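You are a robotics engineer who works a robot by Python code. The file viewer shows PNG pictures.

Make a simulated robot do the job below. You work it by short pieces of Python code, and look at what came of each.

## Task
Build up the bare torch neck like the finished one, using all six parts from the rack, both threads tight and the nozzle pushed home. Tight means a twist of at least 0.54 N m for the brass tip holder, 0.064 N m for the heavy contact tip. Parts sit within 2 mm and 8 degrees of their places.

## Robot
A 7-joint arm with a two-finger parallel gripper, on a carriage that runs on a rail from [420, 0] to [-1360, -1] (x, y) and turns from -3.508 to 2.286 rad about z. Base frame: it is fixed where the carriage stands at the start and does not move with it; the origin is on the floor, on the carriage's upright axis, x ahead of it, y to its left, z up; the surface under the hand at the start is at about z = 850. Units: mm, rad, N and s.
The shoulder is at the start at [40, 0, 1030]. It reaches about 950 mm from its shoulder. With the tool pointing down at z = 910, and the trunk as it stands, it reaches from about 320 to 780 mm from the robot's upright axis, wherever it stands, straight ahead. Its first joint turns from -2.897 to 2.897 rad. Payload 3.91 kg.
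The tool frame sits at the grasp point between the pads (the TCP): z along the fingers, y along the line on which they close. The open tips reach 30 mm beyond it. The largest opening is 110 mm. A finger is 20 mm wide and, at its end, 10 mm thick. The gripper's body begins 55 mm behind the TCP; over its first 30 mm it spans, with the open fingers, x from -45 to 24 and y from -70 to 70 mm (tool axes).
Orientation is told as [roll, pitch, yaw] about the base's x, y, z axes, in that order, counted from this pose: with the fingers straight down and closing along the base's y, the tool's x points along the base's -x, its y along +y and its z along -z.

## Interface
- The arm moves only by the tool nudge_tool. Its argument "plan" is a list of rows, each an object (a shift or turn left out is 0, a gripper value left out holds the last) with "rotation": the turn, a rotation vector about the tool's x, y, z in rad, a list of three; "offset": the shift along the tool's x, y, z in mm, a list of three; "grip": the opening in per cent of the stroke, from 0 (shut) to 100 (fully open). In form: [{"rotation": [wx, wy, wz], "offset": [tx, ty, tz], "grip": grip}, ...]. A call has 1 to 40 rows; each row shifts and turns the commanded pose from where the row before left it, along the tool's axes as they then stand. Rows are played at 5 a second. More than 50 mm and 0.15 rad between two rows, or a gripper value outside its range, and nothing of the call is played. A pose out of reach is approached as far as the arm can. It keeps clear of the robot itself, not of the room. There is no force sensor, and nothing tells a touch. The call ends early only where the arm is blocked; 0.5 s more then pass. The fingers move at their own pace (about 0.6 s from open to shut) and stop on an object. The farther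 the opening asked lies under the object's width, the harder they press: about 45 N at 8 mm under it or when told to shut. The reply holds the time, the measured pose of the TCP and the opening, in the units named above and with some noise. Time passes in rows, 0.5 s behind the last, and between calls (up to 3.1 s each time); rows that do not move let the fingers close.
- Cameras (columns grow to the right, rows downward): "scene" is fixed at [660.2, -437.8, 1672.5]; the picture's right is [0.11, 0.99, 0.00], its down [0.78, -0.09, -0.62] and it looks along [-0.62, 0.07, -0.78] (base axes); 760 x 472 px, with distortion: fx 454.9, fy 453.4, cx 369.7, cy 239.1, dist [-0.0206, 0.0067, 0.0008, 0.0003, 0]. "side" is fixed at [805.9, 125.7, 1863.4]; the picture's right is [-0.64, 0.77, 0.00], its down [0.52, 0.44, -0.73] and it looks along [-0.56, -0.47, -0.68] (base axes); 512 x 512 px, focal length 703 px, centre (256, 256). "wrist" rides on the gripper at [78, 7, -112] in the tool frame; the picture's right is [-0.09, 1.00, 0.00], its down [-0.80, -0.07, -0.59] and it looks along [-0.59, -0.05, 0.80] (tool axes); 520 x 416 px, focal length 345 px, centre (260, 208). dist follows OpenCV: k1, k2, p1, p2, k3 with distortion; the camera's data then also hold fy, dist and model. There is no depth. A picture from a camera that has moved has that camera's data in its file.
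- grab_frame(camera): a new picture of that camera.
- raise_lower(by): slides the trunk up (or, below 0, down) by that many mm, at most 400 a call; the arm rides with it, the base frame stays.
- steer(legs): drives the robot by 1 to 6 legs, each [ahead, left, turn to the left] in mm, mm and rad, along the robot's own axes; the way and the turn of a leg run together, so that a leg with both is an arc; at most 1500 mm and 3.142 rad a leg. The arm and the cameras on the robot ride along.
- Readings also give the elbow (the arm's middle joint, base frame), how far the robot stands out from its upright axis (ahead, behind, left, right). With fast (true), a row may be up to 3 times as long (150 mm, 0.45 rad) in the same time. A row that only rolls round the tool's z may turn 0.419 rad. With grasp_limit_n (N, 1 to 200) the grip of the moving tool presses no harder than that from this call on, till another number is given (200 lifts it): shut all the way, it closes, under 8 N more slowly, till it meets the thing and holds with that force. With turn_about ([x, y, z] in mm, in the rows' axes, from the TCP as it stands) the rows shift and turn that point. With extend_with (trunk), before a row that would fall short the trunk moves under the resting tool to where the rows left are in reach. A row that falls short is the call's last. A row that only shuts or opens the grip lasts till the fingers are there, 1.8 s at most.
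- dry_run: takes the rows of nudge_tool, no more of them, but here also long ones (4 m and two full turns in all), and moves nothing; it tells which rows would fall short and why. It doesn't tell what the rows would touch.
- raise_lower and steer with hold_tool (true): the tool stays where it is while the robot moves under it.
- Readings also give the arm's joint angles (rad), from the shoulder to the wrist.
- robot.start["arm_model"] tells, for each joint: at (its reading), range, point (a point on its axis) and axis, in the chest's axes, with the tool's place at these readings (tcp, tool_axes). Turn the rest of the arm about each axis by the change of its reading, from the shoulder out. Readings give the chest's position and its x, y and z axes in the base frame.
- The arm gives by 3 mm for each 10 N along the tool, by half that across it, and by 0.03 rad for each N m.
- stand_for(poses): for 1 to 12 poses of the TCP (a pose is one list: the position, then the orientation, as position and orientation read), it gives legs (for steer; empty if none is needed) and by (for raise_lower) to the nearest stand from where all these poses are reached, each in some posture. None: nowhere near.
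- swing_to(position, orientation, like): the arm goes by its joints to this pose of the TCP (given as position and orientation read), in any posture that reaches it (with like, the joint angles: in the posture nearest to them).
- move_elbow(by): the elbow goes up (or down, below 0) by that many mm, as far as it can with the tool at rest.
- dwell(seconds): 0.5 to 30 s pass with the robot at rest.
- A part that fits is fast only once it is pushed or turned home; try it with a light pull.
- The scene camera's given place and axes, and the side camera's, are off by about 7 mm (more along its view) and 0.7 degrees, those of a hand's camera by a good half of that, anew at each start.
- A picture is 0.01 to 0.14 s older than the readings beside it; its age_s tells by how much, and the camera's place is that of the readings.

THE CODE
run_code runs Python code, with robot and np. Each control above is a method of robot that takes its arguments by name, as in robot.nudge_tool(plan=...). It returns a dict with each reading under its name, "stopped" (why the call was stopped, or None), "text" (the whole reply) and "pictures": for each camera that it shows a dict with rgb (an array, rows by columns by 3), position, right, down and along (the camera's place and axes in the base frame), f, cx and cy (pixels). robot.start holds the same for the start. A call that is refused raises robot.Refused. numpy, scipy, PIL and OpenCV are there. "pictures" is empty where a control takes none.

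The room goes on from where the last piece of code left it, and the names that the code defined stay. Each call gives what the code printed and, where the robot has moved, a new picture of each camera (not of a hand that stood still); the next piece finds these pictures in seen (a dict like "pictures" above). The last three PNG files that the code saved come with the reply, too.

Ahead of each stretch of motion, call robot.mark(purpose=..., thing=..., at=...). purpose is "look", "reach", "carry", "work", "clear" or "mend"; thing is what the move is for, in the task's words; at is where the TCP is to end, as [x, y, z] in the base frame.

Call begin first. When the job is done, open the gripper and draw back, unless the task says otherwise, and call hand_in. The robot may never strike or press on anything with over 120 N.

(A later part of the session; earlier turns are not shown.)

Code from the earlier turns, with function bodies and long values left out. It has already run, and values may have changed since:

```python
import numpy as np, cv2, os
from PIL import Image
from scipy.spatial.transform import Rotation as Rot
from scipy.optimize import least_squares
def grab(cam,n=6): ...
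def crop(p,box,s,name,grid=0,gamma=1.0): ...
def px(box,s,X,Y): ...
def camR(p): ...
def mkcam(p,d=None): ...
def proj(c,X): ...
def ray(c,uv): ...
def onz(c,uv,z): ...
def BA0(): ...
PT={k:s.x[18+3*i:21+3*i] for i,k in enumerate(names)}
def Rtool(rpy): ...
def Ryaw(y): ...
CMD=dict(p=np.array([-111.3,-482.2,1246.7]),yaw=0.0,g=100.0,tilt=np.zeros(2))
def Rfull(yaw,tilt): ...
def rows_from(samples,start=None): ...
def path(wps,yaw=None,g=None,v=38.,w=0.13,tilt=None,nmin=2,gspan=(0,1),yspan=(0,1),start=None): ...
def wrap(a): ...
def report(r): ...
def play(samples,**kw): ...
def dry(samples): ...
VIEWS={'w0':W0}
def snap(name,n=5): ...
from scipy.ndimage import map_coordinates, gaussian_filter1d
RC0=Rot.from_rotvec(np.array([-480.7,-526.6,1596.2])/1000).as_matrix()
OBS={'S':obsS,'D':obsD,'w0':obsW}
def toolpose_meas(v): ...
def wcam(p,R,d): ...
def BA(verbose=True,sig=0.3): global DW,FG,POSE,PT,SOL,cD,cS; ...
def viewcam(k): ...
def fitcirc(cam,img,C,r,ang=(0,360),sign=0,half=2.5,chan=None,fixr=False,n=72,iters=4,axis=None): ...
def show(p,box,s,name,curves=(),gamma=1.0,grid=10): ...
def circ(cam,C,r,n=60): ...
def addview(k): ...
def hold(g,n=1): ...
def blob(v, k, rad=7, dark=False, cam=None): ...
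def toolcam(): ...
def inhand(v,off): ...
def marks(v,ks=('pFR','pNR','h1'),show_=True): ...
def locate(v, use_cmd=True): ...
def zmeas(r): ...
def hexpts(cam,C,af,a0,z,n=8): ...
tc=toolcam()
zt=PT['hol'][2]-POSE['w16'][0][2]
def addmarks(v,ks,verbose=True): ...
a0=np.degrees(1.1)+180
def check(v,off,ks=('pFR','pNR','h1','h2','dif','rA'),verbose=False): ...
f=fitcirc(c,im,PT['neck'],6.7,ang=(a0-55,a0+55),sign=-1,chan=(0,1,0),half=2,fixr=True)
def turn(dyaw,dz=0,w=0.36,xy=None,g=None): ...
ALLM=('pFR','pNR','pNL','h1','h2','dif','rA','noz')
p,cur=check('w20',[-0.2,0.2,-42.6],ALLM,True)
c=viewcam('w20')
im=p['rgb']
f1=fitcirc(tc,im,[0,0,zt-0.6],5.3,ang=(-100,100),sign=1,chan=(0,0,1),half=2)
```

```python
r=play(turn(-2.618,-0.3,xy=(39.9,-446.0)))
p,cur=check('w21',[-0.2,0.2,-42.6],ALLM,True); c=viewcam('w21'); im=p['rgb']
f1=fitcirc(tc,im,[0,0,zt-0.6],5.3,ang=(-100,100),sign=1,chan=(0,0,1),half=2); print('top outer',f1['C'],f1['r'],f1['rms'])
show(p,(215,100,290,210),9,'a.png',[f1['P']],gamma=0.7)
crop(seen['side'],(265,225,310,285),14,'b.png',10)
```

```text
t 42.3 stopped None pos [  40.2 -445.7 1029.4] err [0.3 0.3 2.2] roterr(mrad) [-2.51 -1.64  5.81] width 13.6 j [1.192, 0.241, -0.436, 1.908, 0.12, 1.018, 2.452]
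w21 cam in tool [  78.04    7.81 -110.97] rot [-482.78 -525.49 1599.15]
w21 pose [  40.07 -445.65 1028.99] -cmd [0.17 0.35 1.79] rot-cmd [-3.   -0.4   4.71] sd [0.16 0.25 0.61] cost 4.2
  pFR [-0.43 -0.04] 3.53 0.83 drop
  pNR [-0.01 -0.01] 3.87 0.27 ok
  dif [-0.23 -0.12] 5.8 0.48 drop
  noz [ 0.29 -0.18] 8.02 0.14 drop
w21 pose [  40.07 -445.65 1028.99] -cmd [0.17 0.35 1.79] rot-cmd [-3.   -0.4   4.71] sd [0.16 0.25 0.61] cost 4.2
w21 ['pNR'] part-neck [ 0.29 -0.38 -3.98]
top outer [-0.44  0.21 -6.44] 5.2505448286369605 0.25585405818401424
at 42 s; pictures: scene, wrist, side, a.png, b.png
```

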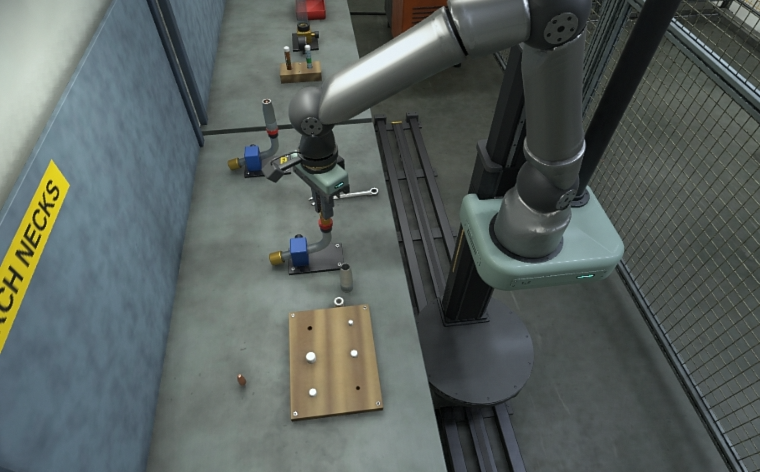

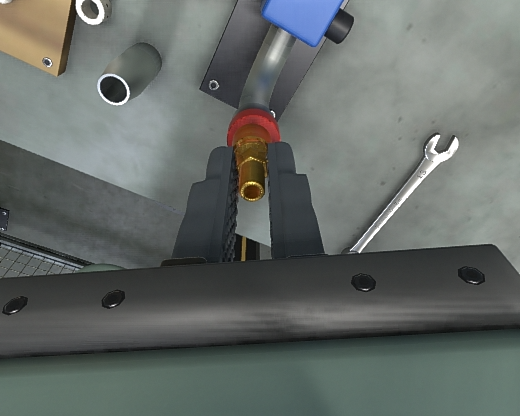

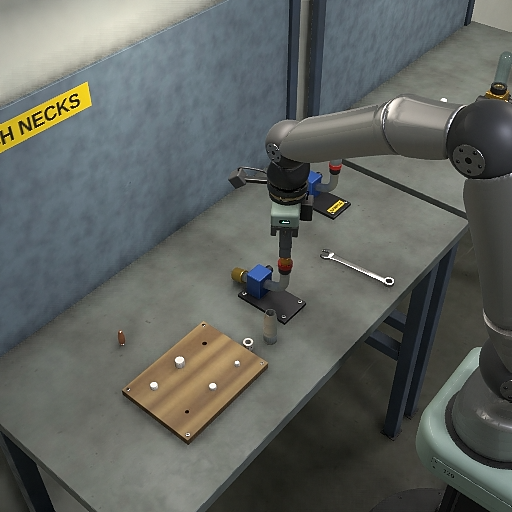

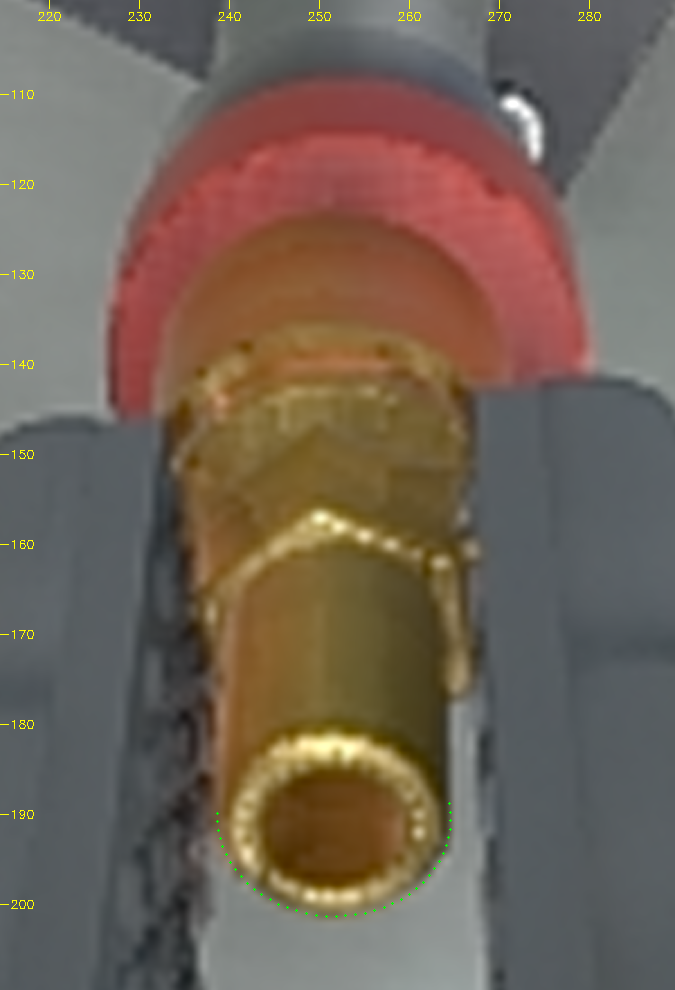

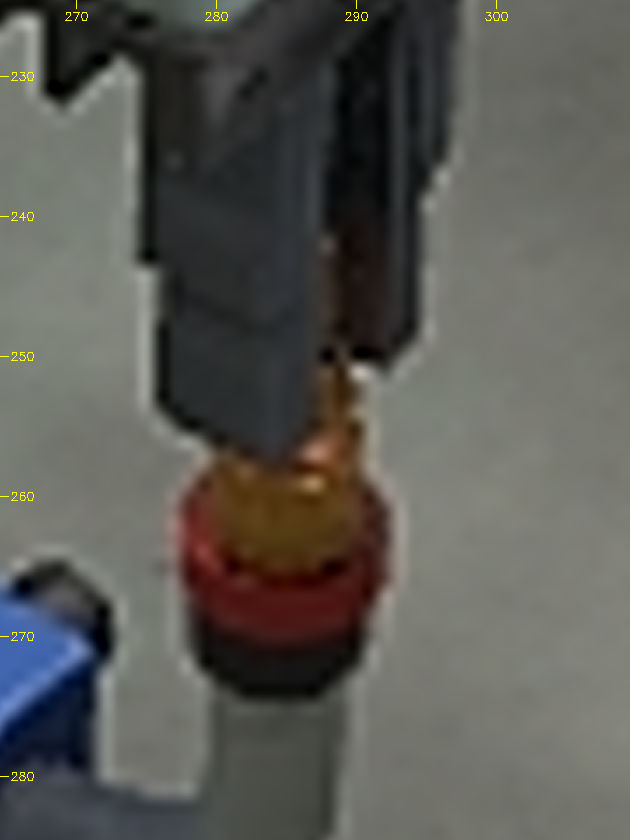

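```python
def st(**k):
    d=dict(p=CMD['p'].copy(),yaw=CMD['yaw'],g=CMD['g'],tilt=CMD['tilt'].copy()); d.update(k); d['p']=np.array(d['p'],float); return d
def chain(*fs):
    # build several stretches one after the other as one list of samples
    keep={k:(v.copy() if hasattr(v,'copy') else v) for k,v in CMD.items()}; out=[]
    for f in fs:
        s=f(); out+=s; CMD.update(s[-1])
    CMD.update(keep); return out
XY=(39.9,-446.0)
def rewind(z,dyaw,gopen=20):
    return chain(lambda:[st(p=[*XY,z],g=gopen)],lambda:[st()],lambda:turn(dyaw,0,w=0.41),lambda:[st()],lambda:[st(g=0)])
robot.mark(purpose='work',thing='brass tip holder',at=[40,-446,1026])
r=play(rewind(1029.2,5.236))
p,cur=check('w22',[-0.2,0.2,-42.6],ALLM); im=p['rgb']
def topz(v,r0=5.3):
    # height of the holder's top, taking it to be on the neck's axis
    c=viewcam(v); a=np.degrees(VIEWS[v]['cmd']['yaw'])
    z=POSE[v][0][2]-6.4
    for i in range(3):
        f=fitcirc(c,VIEWS[v]['rgb'],[*PT['neck'][:2],z],r0,ang=(a-100,a+100),sign=1,chan=(0,0,1),half=2.5)
        d=ray(c,f['uv']); h=d[:2]/np.linalg.norm(d[:2]); z+=((PT['neck'][:2]-f['C'][:2])@h)*d[2]/np.linalg.norm(d[:2])
    return round(z,2),round(f['rms'],2),round(f['r'],2)
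for v in ('w19','w20','w21','w22'): print(v,topz(v))
f1=fitcirc(tc,im,[0,0,zt-0.6],5.3,ang=(-100,100),sign=1,chan=(0,0,1),half=2); print('top outer',f1['C'],f1['r'],f1['rms'])
show(p,(215,100,290,210),9,'a.png',[f1['P']],gamma=0.7)
```

```text
t 47.0 stopped None pos [  39.7 -445.5 1028.9] err [-0.2  0.5 -0.3] roterr(mrad) [ 2.67 -1.36 -2.  ] width 13.6 j [1.765, 0.227, 0.222, 1.902, -0.056, 1.019, -2.616]
w22 cam in tool [  77.9     6.71 -111.63] rot [-481.81 -524.74 1598.05]
w22 pose [  40.2  -446.18 1029.21] -cmd [ 0.3  -0.18  0.01] rot-cmd [ 2.85 -0.34 -2.79] sd [0.14 0.14 0.2 ] cost 7.1
w22 pose [  40.2  -446.18 1029.21] -cmd [ 0.3  -0.18  0.01] rot-cmd [ 2.86 -0.35 -2.8 ] sd [0.14 0.14 0.2 ] cost 7.0
w22 ['pFR', 'h1', 'h2', 'dif', 'rA'] part-neck [ 0.2  -0.47 -3.77]
w19 (np.float64(1022.69), 0.12, np.float64(5.34))
w20 (np.float64(1022.92), 0.42, np.float64(5.16))
w21 (np.float64(1021.04), 0.76, np.float64(4.65))
w22 (np.float64(1021.58), 0.12, np.float64(5.33))
top outer [-0.64  0.21 -6.44] 5.273845342360072 0.12422782655226827
at 47 s; pictures: scene, wrist, side, a.png
```

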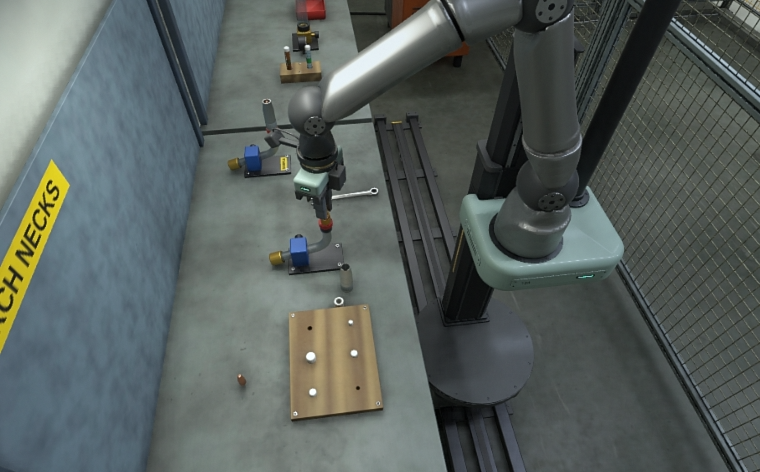

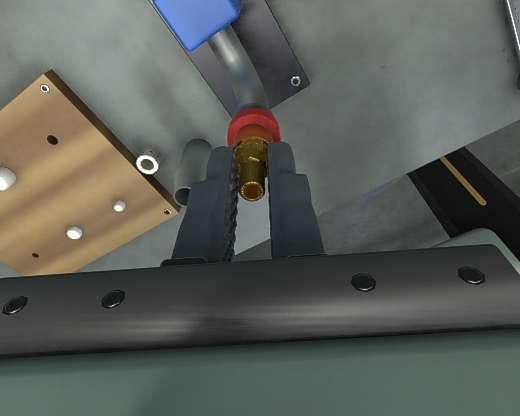

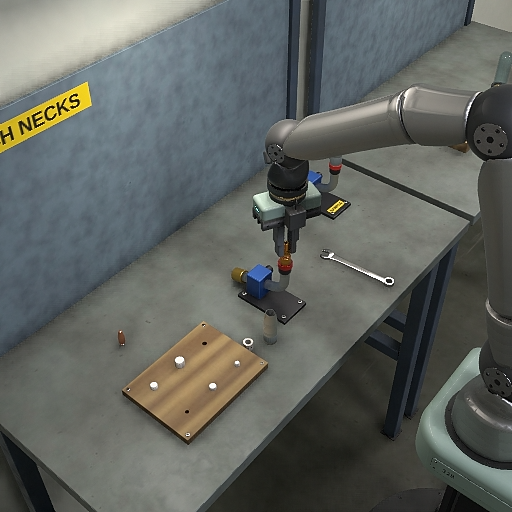

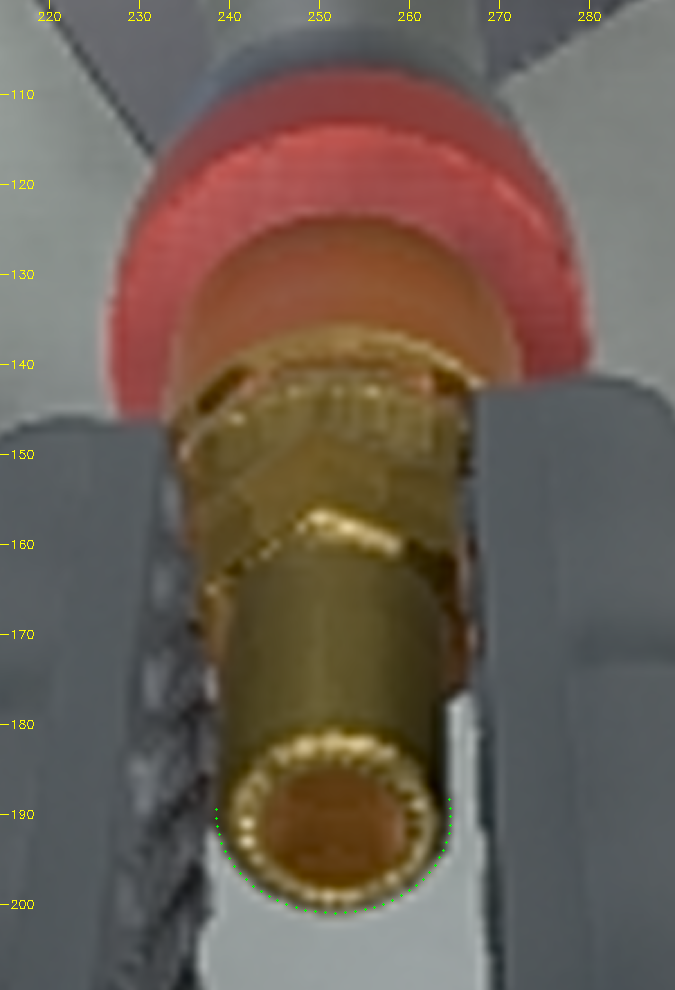

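```python
def hexview(names,fn='a.png',box=(225,125,280,210),s=7):
    Image.fromarray(np.hstack([show(VIEWS[v],box,s,None,gamma=0.7) for v in names])).save(fn)
r=play(turn(-5.236,-1.8,w=0.40))
p,cur=check('w23',[-0.2,0.2,-42.6],ALLM)
def ringv(v):
    # row of the red ring's outline at the image's middle: a fine measure of the hand's height
    I=VIEWS[v]['rgb'][:,249:257].mean(1); g=I[:,0]-I[:,1]; y=np.arange(95,135,0.05); gi=np.interp(y,np.arange(len(g)),g)
    return round(float(y[np.argmax(gi>35)]),2)
print([(v,ringv(v)) for v in ('w19','w20','w21','w22','w23')])
hexview(['w21','w22','w23'])
```

```text
t 50.4 stopped None pos [  40.6 -446.5 1028.4] err [ 0.7 -0.5  1. ] roterr(mrad) [-1.38  0.3  -4.19] width 13.6 j [1.183, 0.243, -0.445, 1.908, 0.124, 1.016, 2.457]
w23 cam in tool [  76.18    7.59 -110.92] rot [-480.31 -524.84 1595.66]
w23 pose [  40.2  -445.83 1028.55] -cmd [0.3  0.17 1.15] rot-cmd [-2.07 -0.08 -3.28] sd [0.15 0.17 0.34] cost 4.7
w23 pose [  40.2  -445.83 1028.56] -cmd [0.3  0.17 1.16] rot-cmd [-2.07 -0.08 -3.3 ] sd [0.15 0.17 0.34] cost 4.6
w23 ['pNR', 'dif'] part-neck [ 0.4  -0.52 -4.41]
[('w19', 107.1), ('w20', 107.25), ('w21', 108.45), ('w22', 107.45), ('w23', 109.25)]
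at 50 s; pictures: scene, wrist, side, a.png
```

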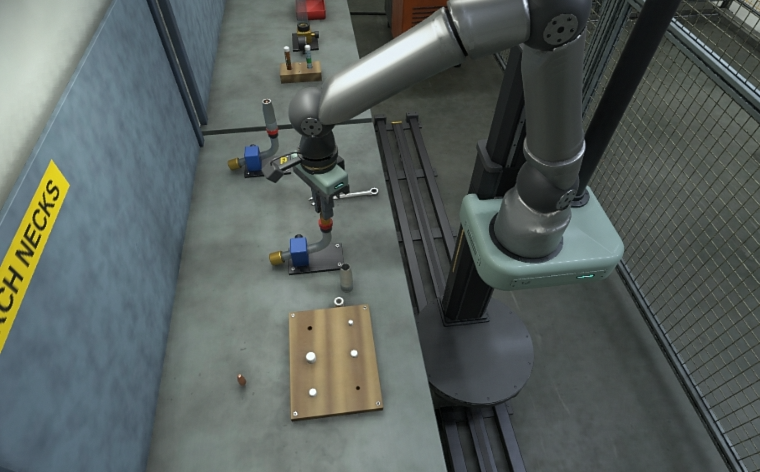

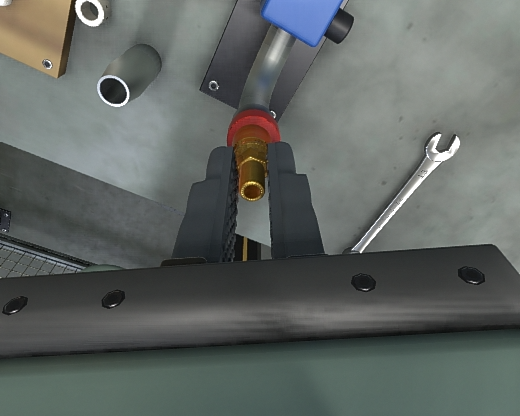

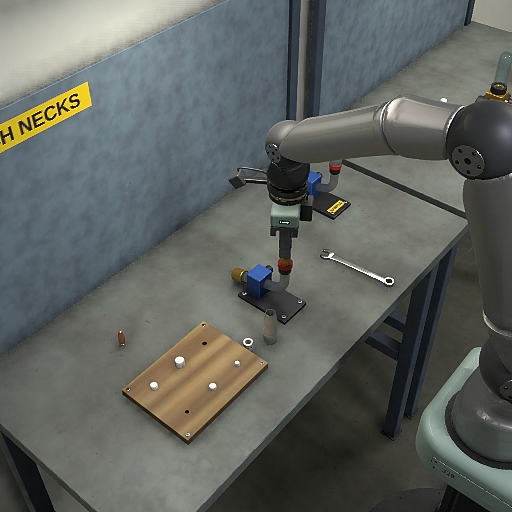

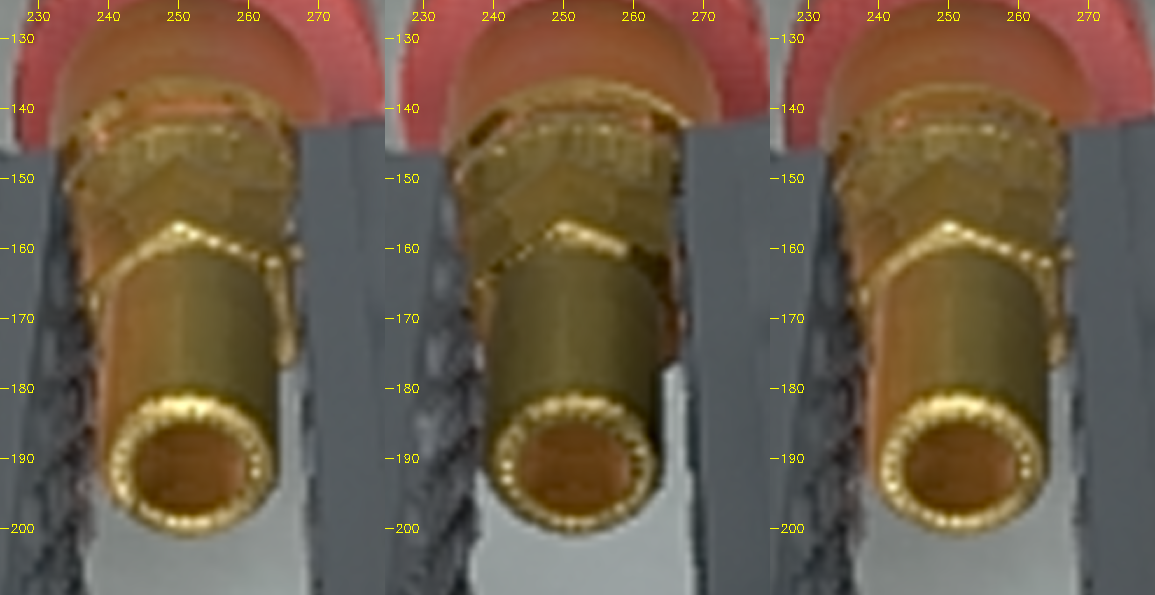

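```python
def hexdiff(a,b,box=(236,150,268,202)):
    A=VIEWS[a]['rgb'][box[1]:box[3],box[0]:box[2]]; B=VIEWS[b]['rgb'][box[1]:box[3],box[0]:box[2]]
    return round(float(np.abs(A-B).mean()),1)
print(hexdiff('w21','w23'))
zz=1028.3; prev='w23'; done=[]
for v in ('w24','w25'):
    r=play(chain(lambda:rewind(zz,5.236),lambda:[st()],lambda:turn(-5.236,-1.5,w=0.40)))
    p,cur=check(v,[-0.2,0.2,-42.6],ALLM); done.append(v)
    print(v,ringv(v),hexdiff(prev,v),r['stopped'])
    if r['stopped'] or ringv(v)-ringv(prev)<0.5 or abs(r['width']-13.6)>0.4: break
    zz-=0.83; prev=v
hexview(['w23']+done)
```

```text
5.1
t 58.1 stopped None pos [  42.2 -445.7 1026.8] err [2.3 0.3 0. ] roterr(mrad) [ 0.54 -0.84 -4.19] width 13.6 j [1.197, 0.243, -0.431, 1.909, 0.122, 1.014, 2.457]
w24 cam in tool [  76.82    9.52 -110.91] rot [-481.53 -525.44 1595.12]
w24 pose [  39.84 -445.52 1026.42] -cmd [-0.06  0.48 -0.38] rot-cmd [ 0.38 -0.35 -3.43] sd [0.16 0.25 0.61] cost 5.2
w24 pose [  39.84 -445.52 1026.42] -cmd [-0.06  0.48 -0.38] rot-cmd [ 0.38 -0.35 -3.43] sd [0.16 0.25 0.61] cost 5.2
w24 ['pNR'] part-neck [ 0.05 -0.11 -6.56]
w24 109.35 6.9 None
at 58 s; pictures: scene, wrist, side, a.png
```

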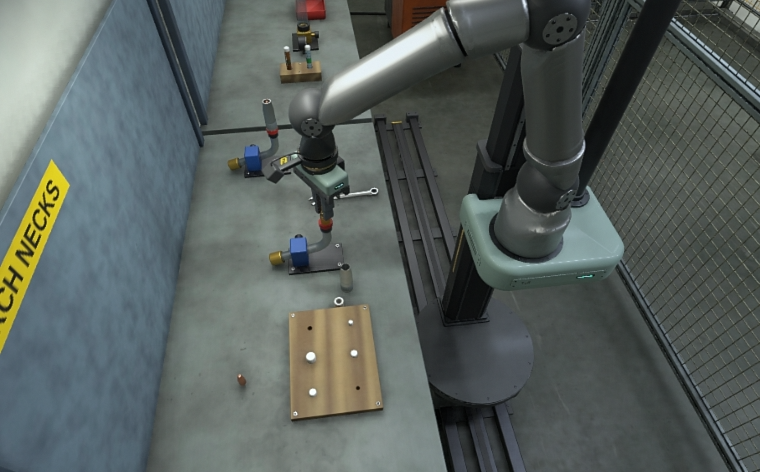

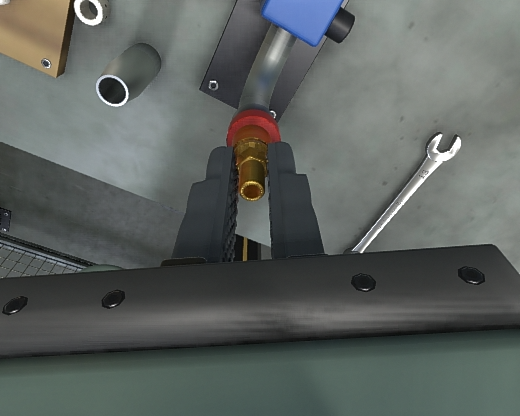

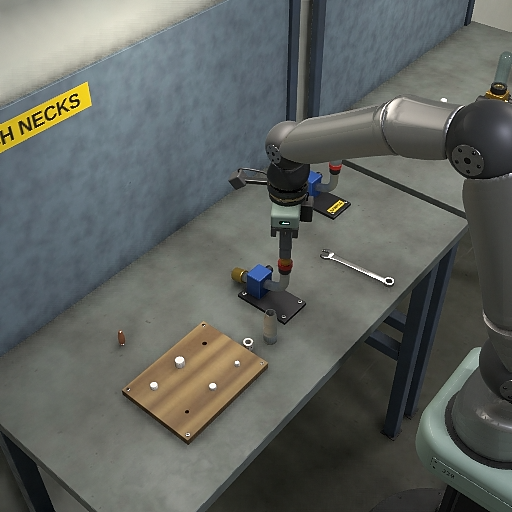

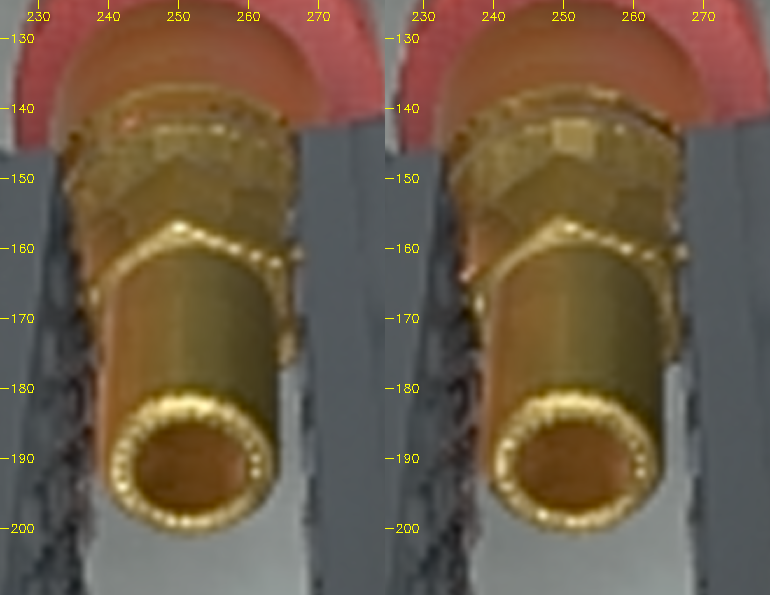

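```python
from scipy.ndimage import gaussian_filter
def shift(a,b,box):
    A=gaussian_filter(VIEWS[a]['rgb'],(0.7,0.7,0)); B=gaussian_filter(VIEWS[b]['rgb'],(0.7,0.7,0))
    yy,xx=np.mgrid[box[1]:box[3],box[0]:box[2]]
    def f(d): return np.concatenate([(map_coordinates(B[...,k],[yy+d[1],xx+d[0]],order=3)*d[2]-A[yy,xx,k]).ravel() for k in range(3)])
    return least_squares(f,[0,0,1],loss='soft_l1',f_scale=5).x[:2]
def advance(a,b):
    s1=shift(a,b,(228,103,278,128)); s2=shift(a,b,(241,178,263,204)); s3=shift(a,b,(240,152,264,166))
    print(a,b,'ring',s1,'top',s2,'hex',s3,'advance mm',round((s1[1]/1.62-s2[1]/2.05)/0.48,2))
advance('w21','w23'); advance('w23','w24'); advance('w19','w22')
```

```text
w21 w23 ring [0.12 0.53] top [ 0.09 -0.13] hex [-0.12 -0.04] advance mm 0.81
w23 w24 ring [ 0.07 -0.06] top [-0.17 -0.29] hex [-0.02 -0.4 ] advance mm 0.21
w19 w22 ring [-0.08  0.26] top [0.16 0.22] hex [-0.3   0.01] advance mm 0.11
at 58 s; pictures: none, as the robot has not moved
```

```python
def relpose(a,b,patches):
    ca=viewcam(a); X=[];U=[]
    for (u,v),z,h in patches:
        s_=shift(a,b,(u-h,max(v-h,0),u+h,v+h)); X.append(onz(ca,(u,v),z)); U.append(np.array([u,v])+s_)
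    X=np.array(X);U=np.array(U); p0,R_=POSE[a]
    def f(d): return ((proj(wcam(p0+d[:3],Rot.from_rotvec(d[3:]).as_matrix()@R_,DW),X)-U)/0.08).ravel()
    s=least_squares(f,np.zeros(6),x_scale='jac',loss='soft_l1'); sd=np.sqrt(np.diag(np.linalg.inv(s.jac.T@s.jac)))
    print(a,b,'d',s.x[:3],'sd',sd[:3],'rot',s.x[3:]*1e3,'cost',round(s.cost,1))
    return p0+s.x[:3],Rot.from_rotvec(s.x[3:]).as_matrix()@R_
PE=[((47,64),864.6,9),((93,12),866,11),((113,89),925,18),((213,85),860.6,8),((440,148),854,18),((318,38),912,9),((342,24),900,12),((422,173),854,8),((60,73),863,7),((203,88),858,7),((252,113),970,9)]
for a,b in (('w21','w23'),('w23','w24')):
    q=relpose(a,b,PE)
    ca=viewcam(a); cb=wcam(*q,DW)
    for nm_,uv,z,box in (('top',(252,191),POSE[a][0][2]-6,(241,178,263,204)),('hex',(251,158),POSE[a][0][2]-22.6,(240,152,264,166))):
        X=onz(ca,uv,z); pred=proj(cb,X)-np.array(uv); s_=shift(a,b,box); k=(proj(cb,X-[0,0,1])-proj(cb,X))[1]
        print('  ',nm_,'sank',round((s_[1]-pred[1])/k,2),'side',round(s_[0]-pred[0],2))
```

```text
w21 w23 d [ 0.13 -0.01 -0.75] sd [0.06 0.06 0.05] rot [-0.43  0.35 -6.94] cost 5.6
   top sank 0.96 side -0.15
   hex sank 0.94 side -0.23
w23 w24 d [-0.28  0.46 -1.63] sd [0.04 0.06 0.05] rot [ 1.43 -0.36  0.58] cost 4.5
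   top sank 1.02 side -0.05
   hex sank 0.95 side 0.06
at 58 s; pictures: none, as the robot has not moved
```

```python
def sank(a,b,patches):
    q=relpose(a,b,patches); ca=viewcam(a); cb=wcam(*q,DW); out=[]
    for nm_,uv,z,box in (('top',(252,191),POSE[a][0][2]-6,(241,178,263,204)),('hex',(251,158),POSE[a][0][2]-22.6,(240,152,264,166))):
        X=onz(ca,uv,z); pred=proj(cb,X)-np.array(uv); s_=shift(a,b,box); k=(proj(cb,X-[0,0,1])-proj(cb,X))[1]
        print('  ',nm_,'sank',round((s_[1]-pred[1])/k,2),'side',round(s_[0]-pred[0],2)); out.append((s_[1]-pred[1])/k)
    return np.mean(out),q
r=play(chain(lambda:rewind(1027.1,5.236),lambda:[st()],lambda:turn(-5.236,-1.4,w=0.40)))
p,cur=check('w25',[-0.2,0.2,-42.6],ALLM)
d,q=sank('w24','w25',PE)
hexview(['w23','w24','w25'])
```

```text
t 65.9 stopped None pos [  40.  -445.5 1025.7] err [0.1 0.5 0. ] roterr(mrad) [ 0.54 -0.84 -6.19] width 13.6 j [1.203, 0.244, -0.422, 1.909, 0.117, 1.014, 2.464]
w25 cam in tool [  78.51    6.4  -112.11] rot [-482.14 -527.51 1596.21]
w25 pose [  40.15 -446.05 1026.23] -cmd [ 0.25 -0.05  0.53] rot-cmd [ 0.96 -0.38 -6.11] sd [0.15 0.17 0.34] cost 1.8
w25 pose [  40.15 -446.06 1026.25] -cmd [ 0.25 -0.06  0.55] rot-cmd [ 0.96 -0.38 -6.1 ] sd [0.15 0.17 0.34] cost 1.9
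w25 ['pNR', 'dif'] part-neck [ 0.36 -0.62 -6.73]
w24 w25 d [ 0.35 -0.39 -0.7 ] sd [0.05 0.06 0.05] rot [ 0.42  1.03 -4.7 ] cost 4.8
   top sank 0.98 side -0.11
   hex sank 1.02 side 0.23
at 66 s; pictures: scene, wrist, side, a.png
```

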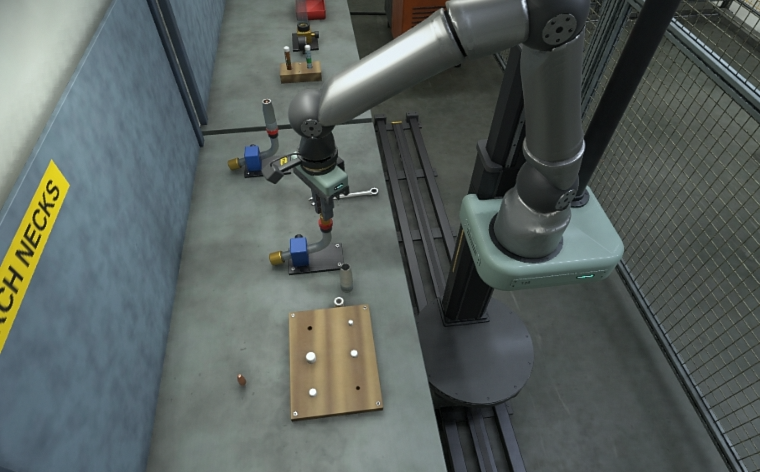

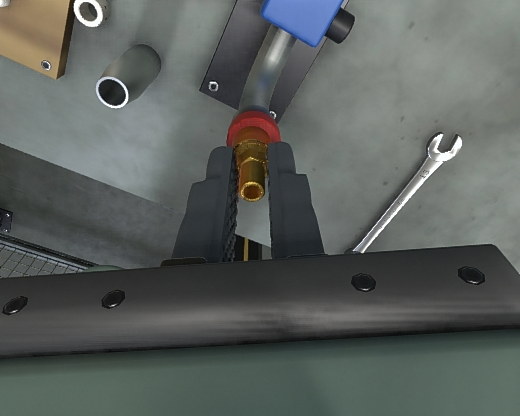

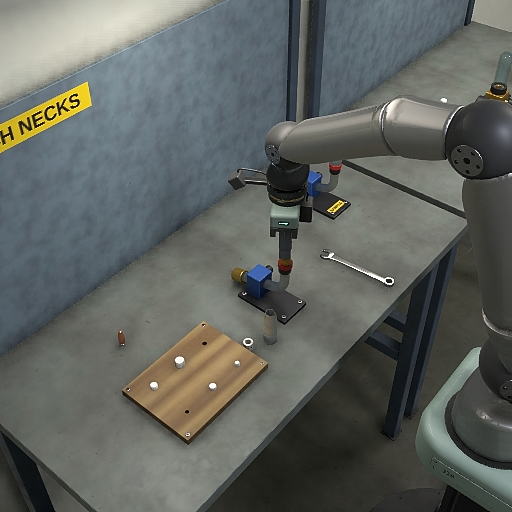

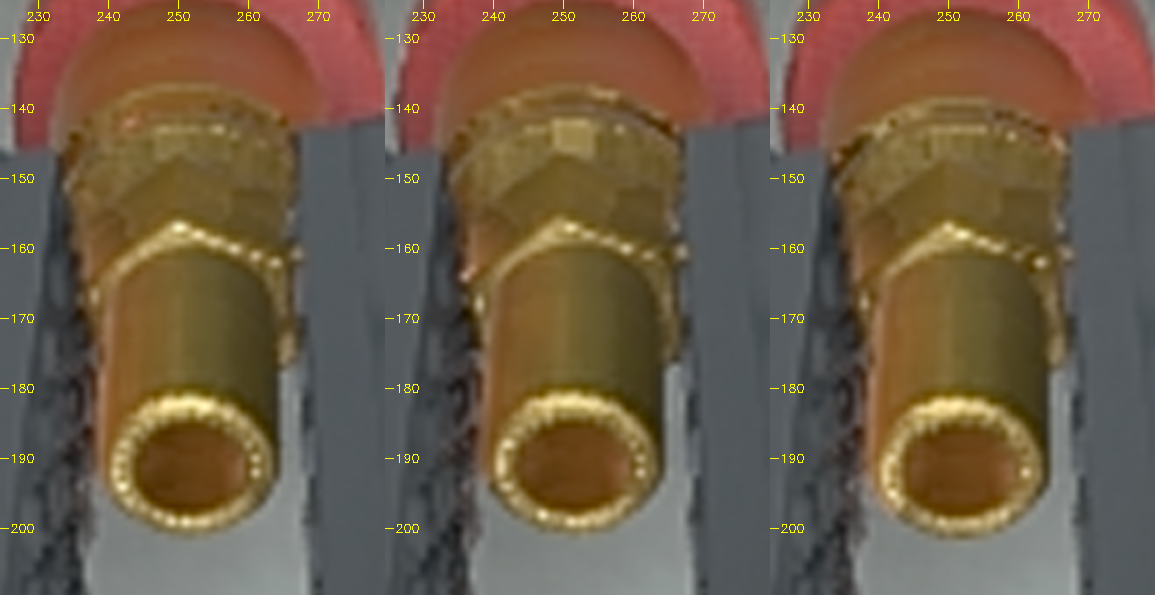

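```python
def yawlag(r):
    q=robot.grab_frame(camera='wrist')['pictures']['wrist']; R2=camR(q)@RC0.T; Rc=Rfull(CMD['yaw'],CMD['tilt'])
    return np.array([Rot.from_matrix(R_@Rc.T).as_rotvec()[2]*1e3 for R_ in (Rtool(r['orientation']),R2)])
r=play(chain(lambda:rewind(1026.0,5.236),lambda:[st()],lambda:turn(-2.618,-0.9,w=0.36)))
print('lag',yawlag(r))
p,cur=check('w26',[-0.2,0.2,-42.6],ALLM)
hexview(['w20','w25','w26'])
```

```text
t 72.7 stopped None pos [  39.8 -445.3 1025.2] err [-0.1  0.7  0.1] roterr(mrad) [-2.84 -3.15 -2.  ] width 13.6 j [1.466, 0.227, -0.12, 1.911, 0.033, 1.005, -0.08]
lag [-2.   -4.11]
w26 cam in tool [  77.77    8.01 -112.31] rot [-478.66 -527.69 1597.91]
w26 pose [  39.85 -445.87 1025.7 ] -cmd [-0.05  0.13  0.6 ] rot-cmd [-2.52 -2.21 -2.09] sd [0.13 0.13 0.21] cost 5.6
w26 pose [  39.85 -445.87 1025.7 ] -cmd [-0.05  0.13  0.6 ] rot-cmd [-2.52 -2.21 -2.11] sd [0.13 0.13 0.21] cost 5.5
w26 ['pFR', 'pNR', 'h1', 'dif'] part-neck [ 0.39 -0.09 -7.27]
at 73 s; pictures: scene, wrist, side, a.png
```

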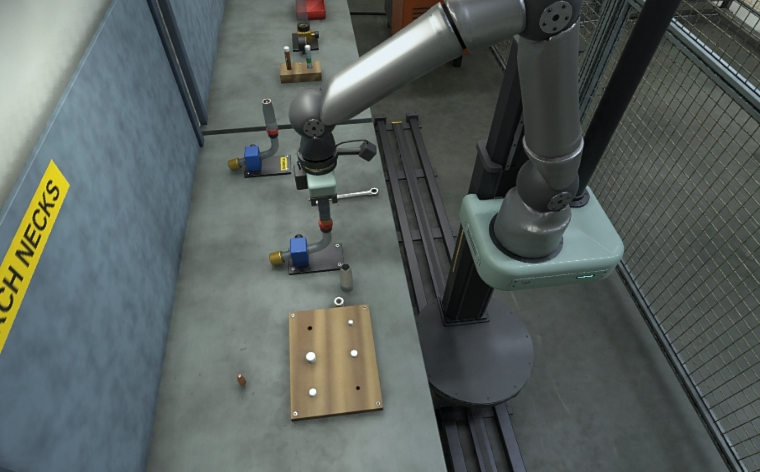

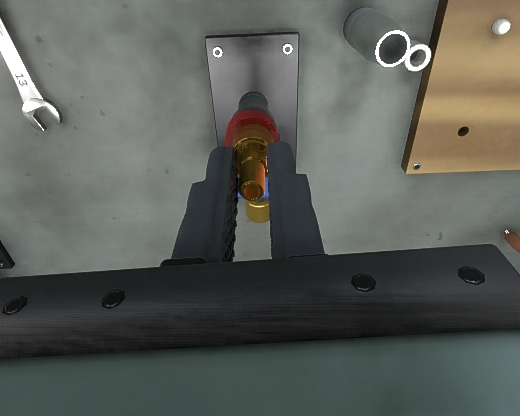

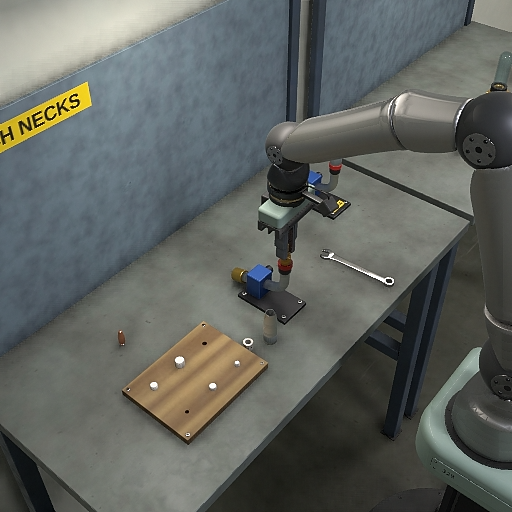

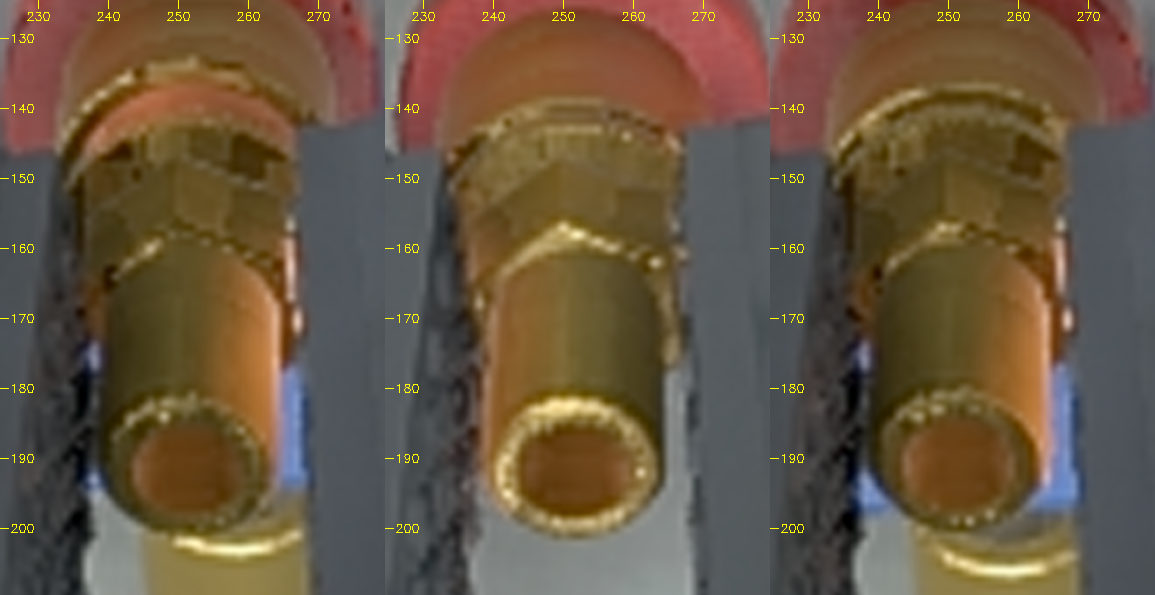

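```python
r=play(turn(-2.618,-0.5,w=0.33))
print('lag',yawlag(r))
p,cur=check('w27',[-0.2,0.2,-42.6],ALLM)
d,q=sank('w25','w27',PE)
hexview(['w24','w25','w27'])
```

```text
t 75.0 stopped None pos [  41.  -446.  1025.1] err [1.1 0.  0.5] roterr(mrad) [-0.54  0.84 -6.19] width 12.0 j [1.183, 0.246, -0.445, 1.913, 0.124, 1.009, 2.457]
lag [-6.19 -6.  ]
w27 cam in tool [  77.23    6.75 -110.69] rot [-479.88 -528.21 1595.39]
w27 pose [  39.89 -445.39 1024.85] -cmd [-0.01  0.61  0.25] rot-cmd [ 0.16  0.44 -6.06] sd [0.15 0.17 0.34] cost 3.2
w27 pose [  39.88 -445.4  1024.85] -cmd [-0.02  0.6   0.25] rot-cmd [ 0.16  0.44 -6.05] sd [0.15 0.17 0.34] cost 3.2
w27 ['pNR', 'dif'] part-neck [ 0.06  0.01 -8.13]
w25 w27 d [-0.34  0.66 -1.07] sd [0.04 0.06 0.06] rot [-1.38  0.85 -0.81] cost 2.6
   top sank 0.73 side -0.1
   hex sank 0.49 side -0.45
at 75 s; pictures: scene, wrist, side, a.png
```

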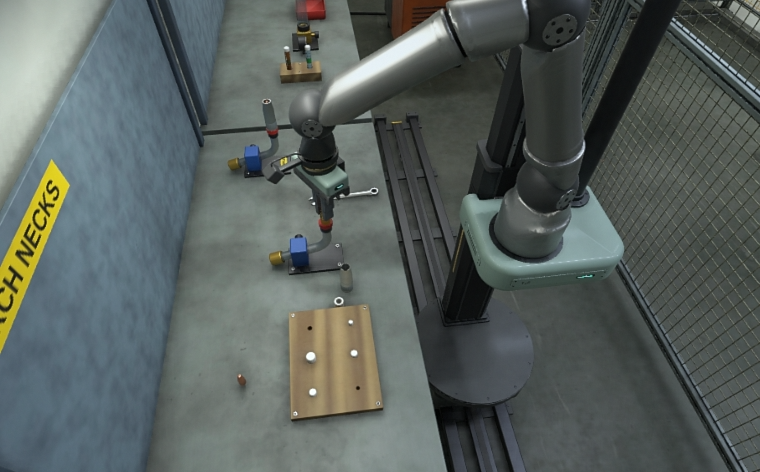

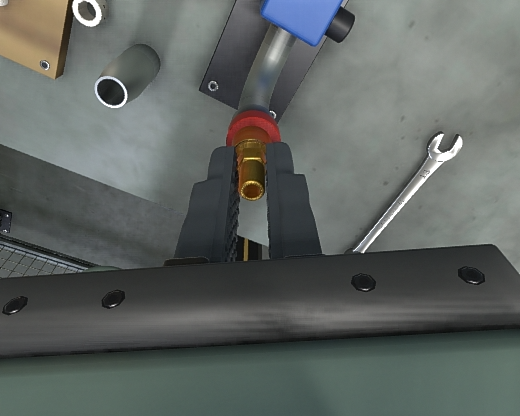

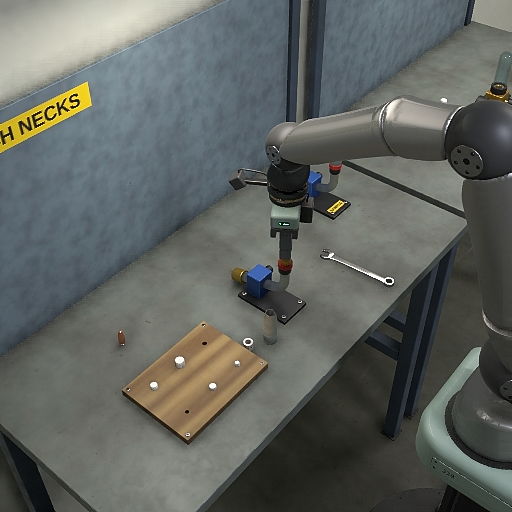

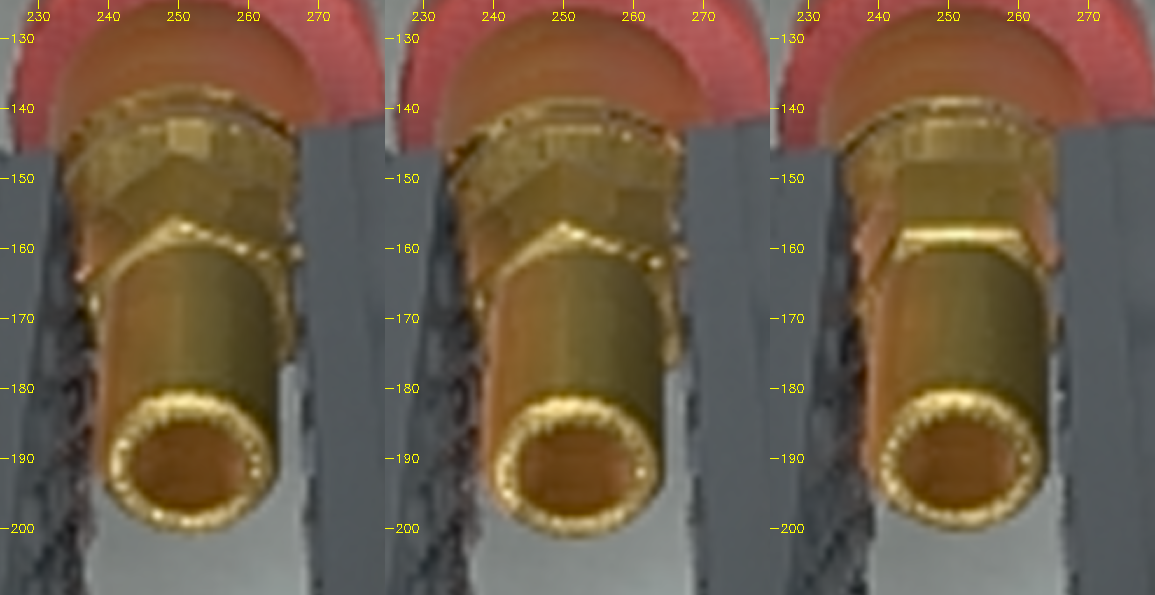

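```python
robot.mark(purpose='work',thing='brass tip holder',at=[40,-446,1025])
TL=[]
def tstep(d,n=2,**kw):
    sm=[st(yaw=CMD['yaw']+d*(i+1)/n) for i in range(n)]
    r=play(sm,**kw); l=yawlag(r); TL.append((CMD['yaw'],l.mean(),r['width'])); print('   yaw cmd',round(CMD['yaw'],3),'lag',l,'-> Nm',round(l.mean()/30,2),'width',r['width']); return r,l.mean()
r,l=tstep(-0.04,3,grasp_limit_n=200)
if l<26: r,l=tstep(-0.04)
p=snap('w28'); hexview(['w27','w28'])
```

```text
t 75.8 stopped None pos [  41.  -446.  1025.1] err [1.1 0.  0.5] roterr(mrad) [0.35 1.37 2.82] width 11.8 j [1.18, 0.246, -0.452, 1.913, 0.126, 1.009, 2.485]
   yaw cmd -4.176 lag [2.82 2.79] -> Nm 0.09 width 11.8
t 76.5 stopped None pos [  41.  -445.9 1025.1] err [1.1 0.1 0.5] roterr(mrad) [0.   0.   5.81] width 11.9 j [1.173, 0.248, -0.457, 1.913, 0.129, 1.011, 2.522]
   yaw cmd -4.216 lag [5.81 4.62] -> Nm 0.17 width 11.9
w28 cam in tool [  76.32    7.69 -110.9 ] rot [-480.01 -526.07 1597.6 ]
at 77 s; pictures: scene, wrist, side, a.png
```

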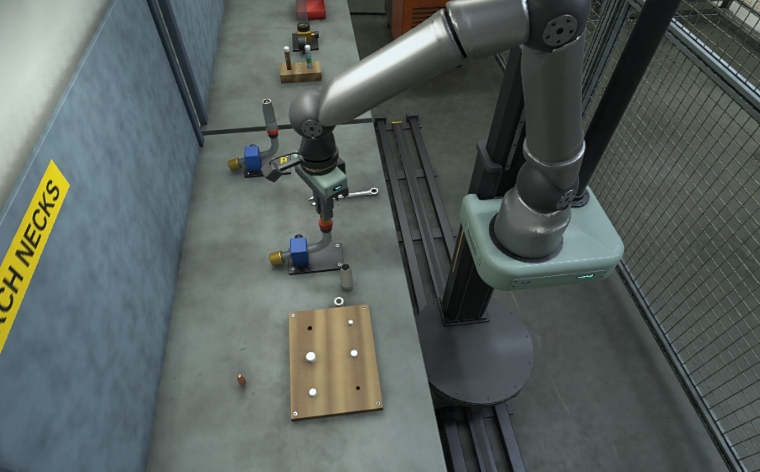

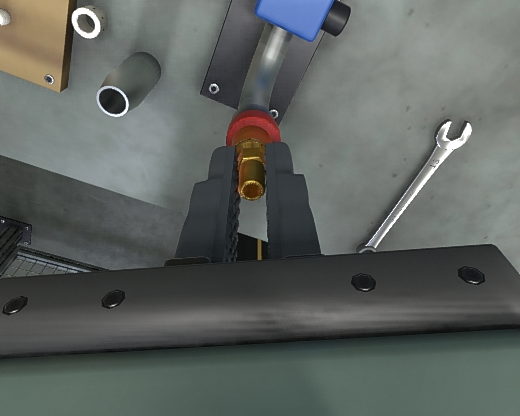

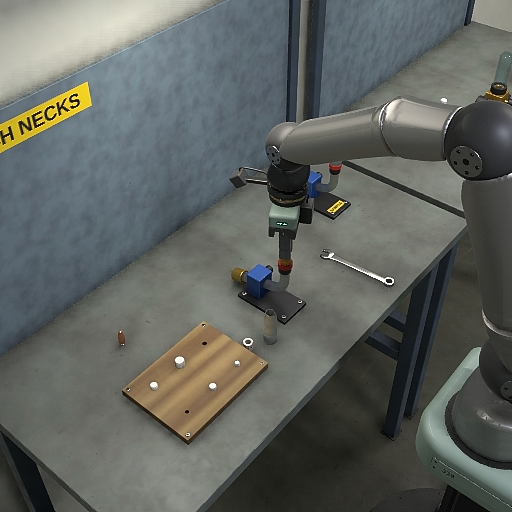

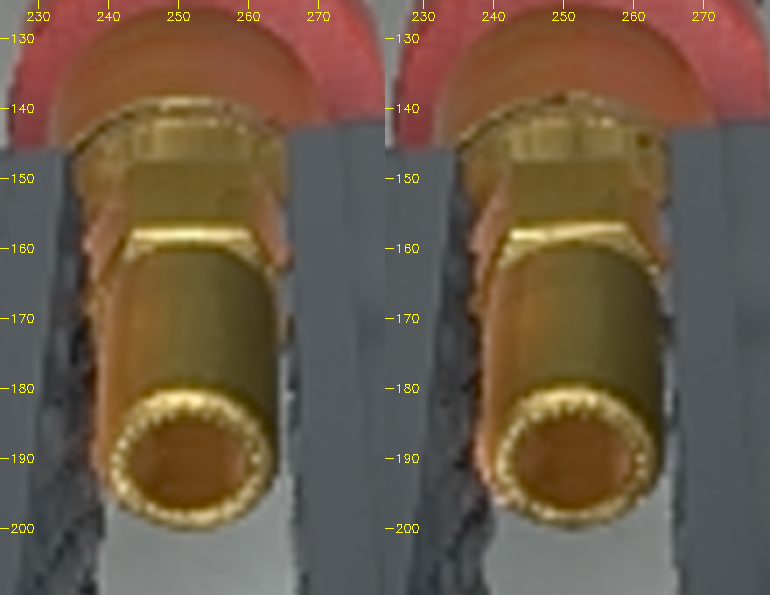

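```python
for i in range(4):
    r,l=tstep(-0.05)
    if l>27 or r['stopped'] or r['joint angles'][6]>2.9: break
p=snap('w29'); hexview(['w27','w28','w29'])
```

```text
t 77.2 stopped None pos [  41.  -445.8 1025.1] err [1.1 0.2 0.5] roterr(mrad) [ 1.34 -0.46 12.81] width 11.9 j [1.166, 0.248, -0.466, 1.913, 0.131, 1.011, 2.566]
   yaw cmd -4.266 lag [12.81  9.95] -> Nm 0.38 width 11.9
t 77.8 stopped None pos [  41.  -445.9 1025.1] err [1.1 0.1 0.5] roterr(mrad) [ 0.39 -0.92 14.81] width 11.9 j [1.159, 0.25, -0.475, 1.913, 0.134, 1.011, 2.609]
   yaw cmd -4.316 lag [14.81 12.13] -> Nm 0.45 width 11.9
t 78.5 stopped None pos [  41.1 -446.  1025.1] err [1.2 0.  0.5] roterr(mrad) [ 1.53  1.63 17.82] width 12.0 j [1.152, 0.25, -0.483, 1.913, 0.136, 1.011, 2.653]
   yaw cmd -4.366 lag [17.82 16.84] -> Nm 0.58 width 12.0
t 79.2 stopped None pos [  41.1 -446.  1025.1] err [1.2 0.  0.5] roterr(mrad) [ 0.    0.   18.81] width 12.1 j [1.145, 0.251, -0.492, 1.913, 0.138, 1.011, 2.698]
   yaw cmd -4.416 lag [18.81 21.31] -> Nm 0.67 width 12.1
w29 cam in tool [  76.67    7.12 -110.1 ] rot [-483.13 -524.49 1594.44]
at 79 s; pictures: scene, wrist, side, a.png
```

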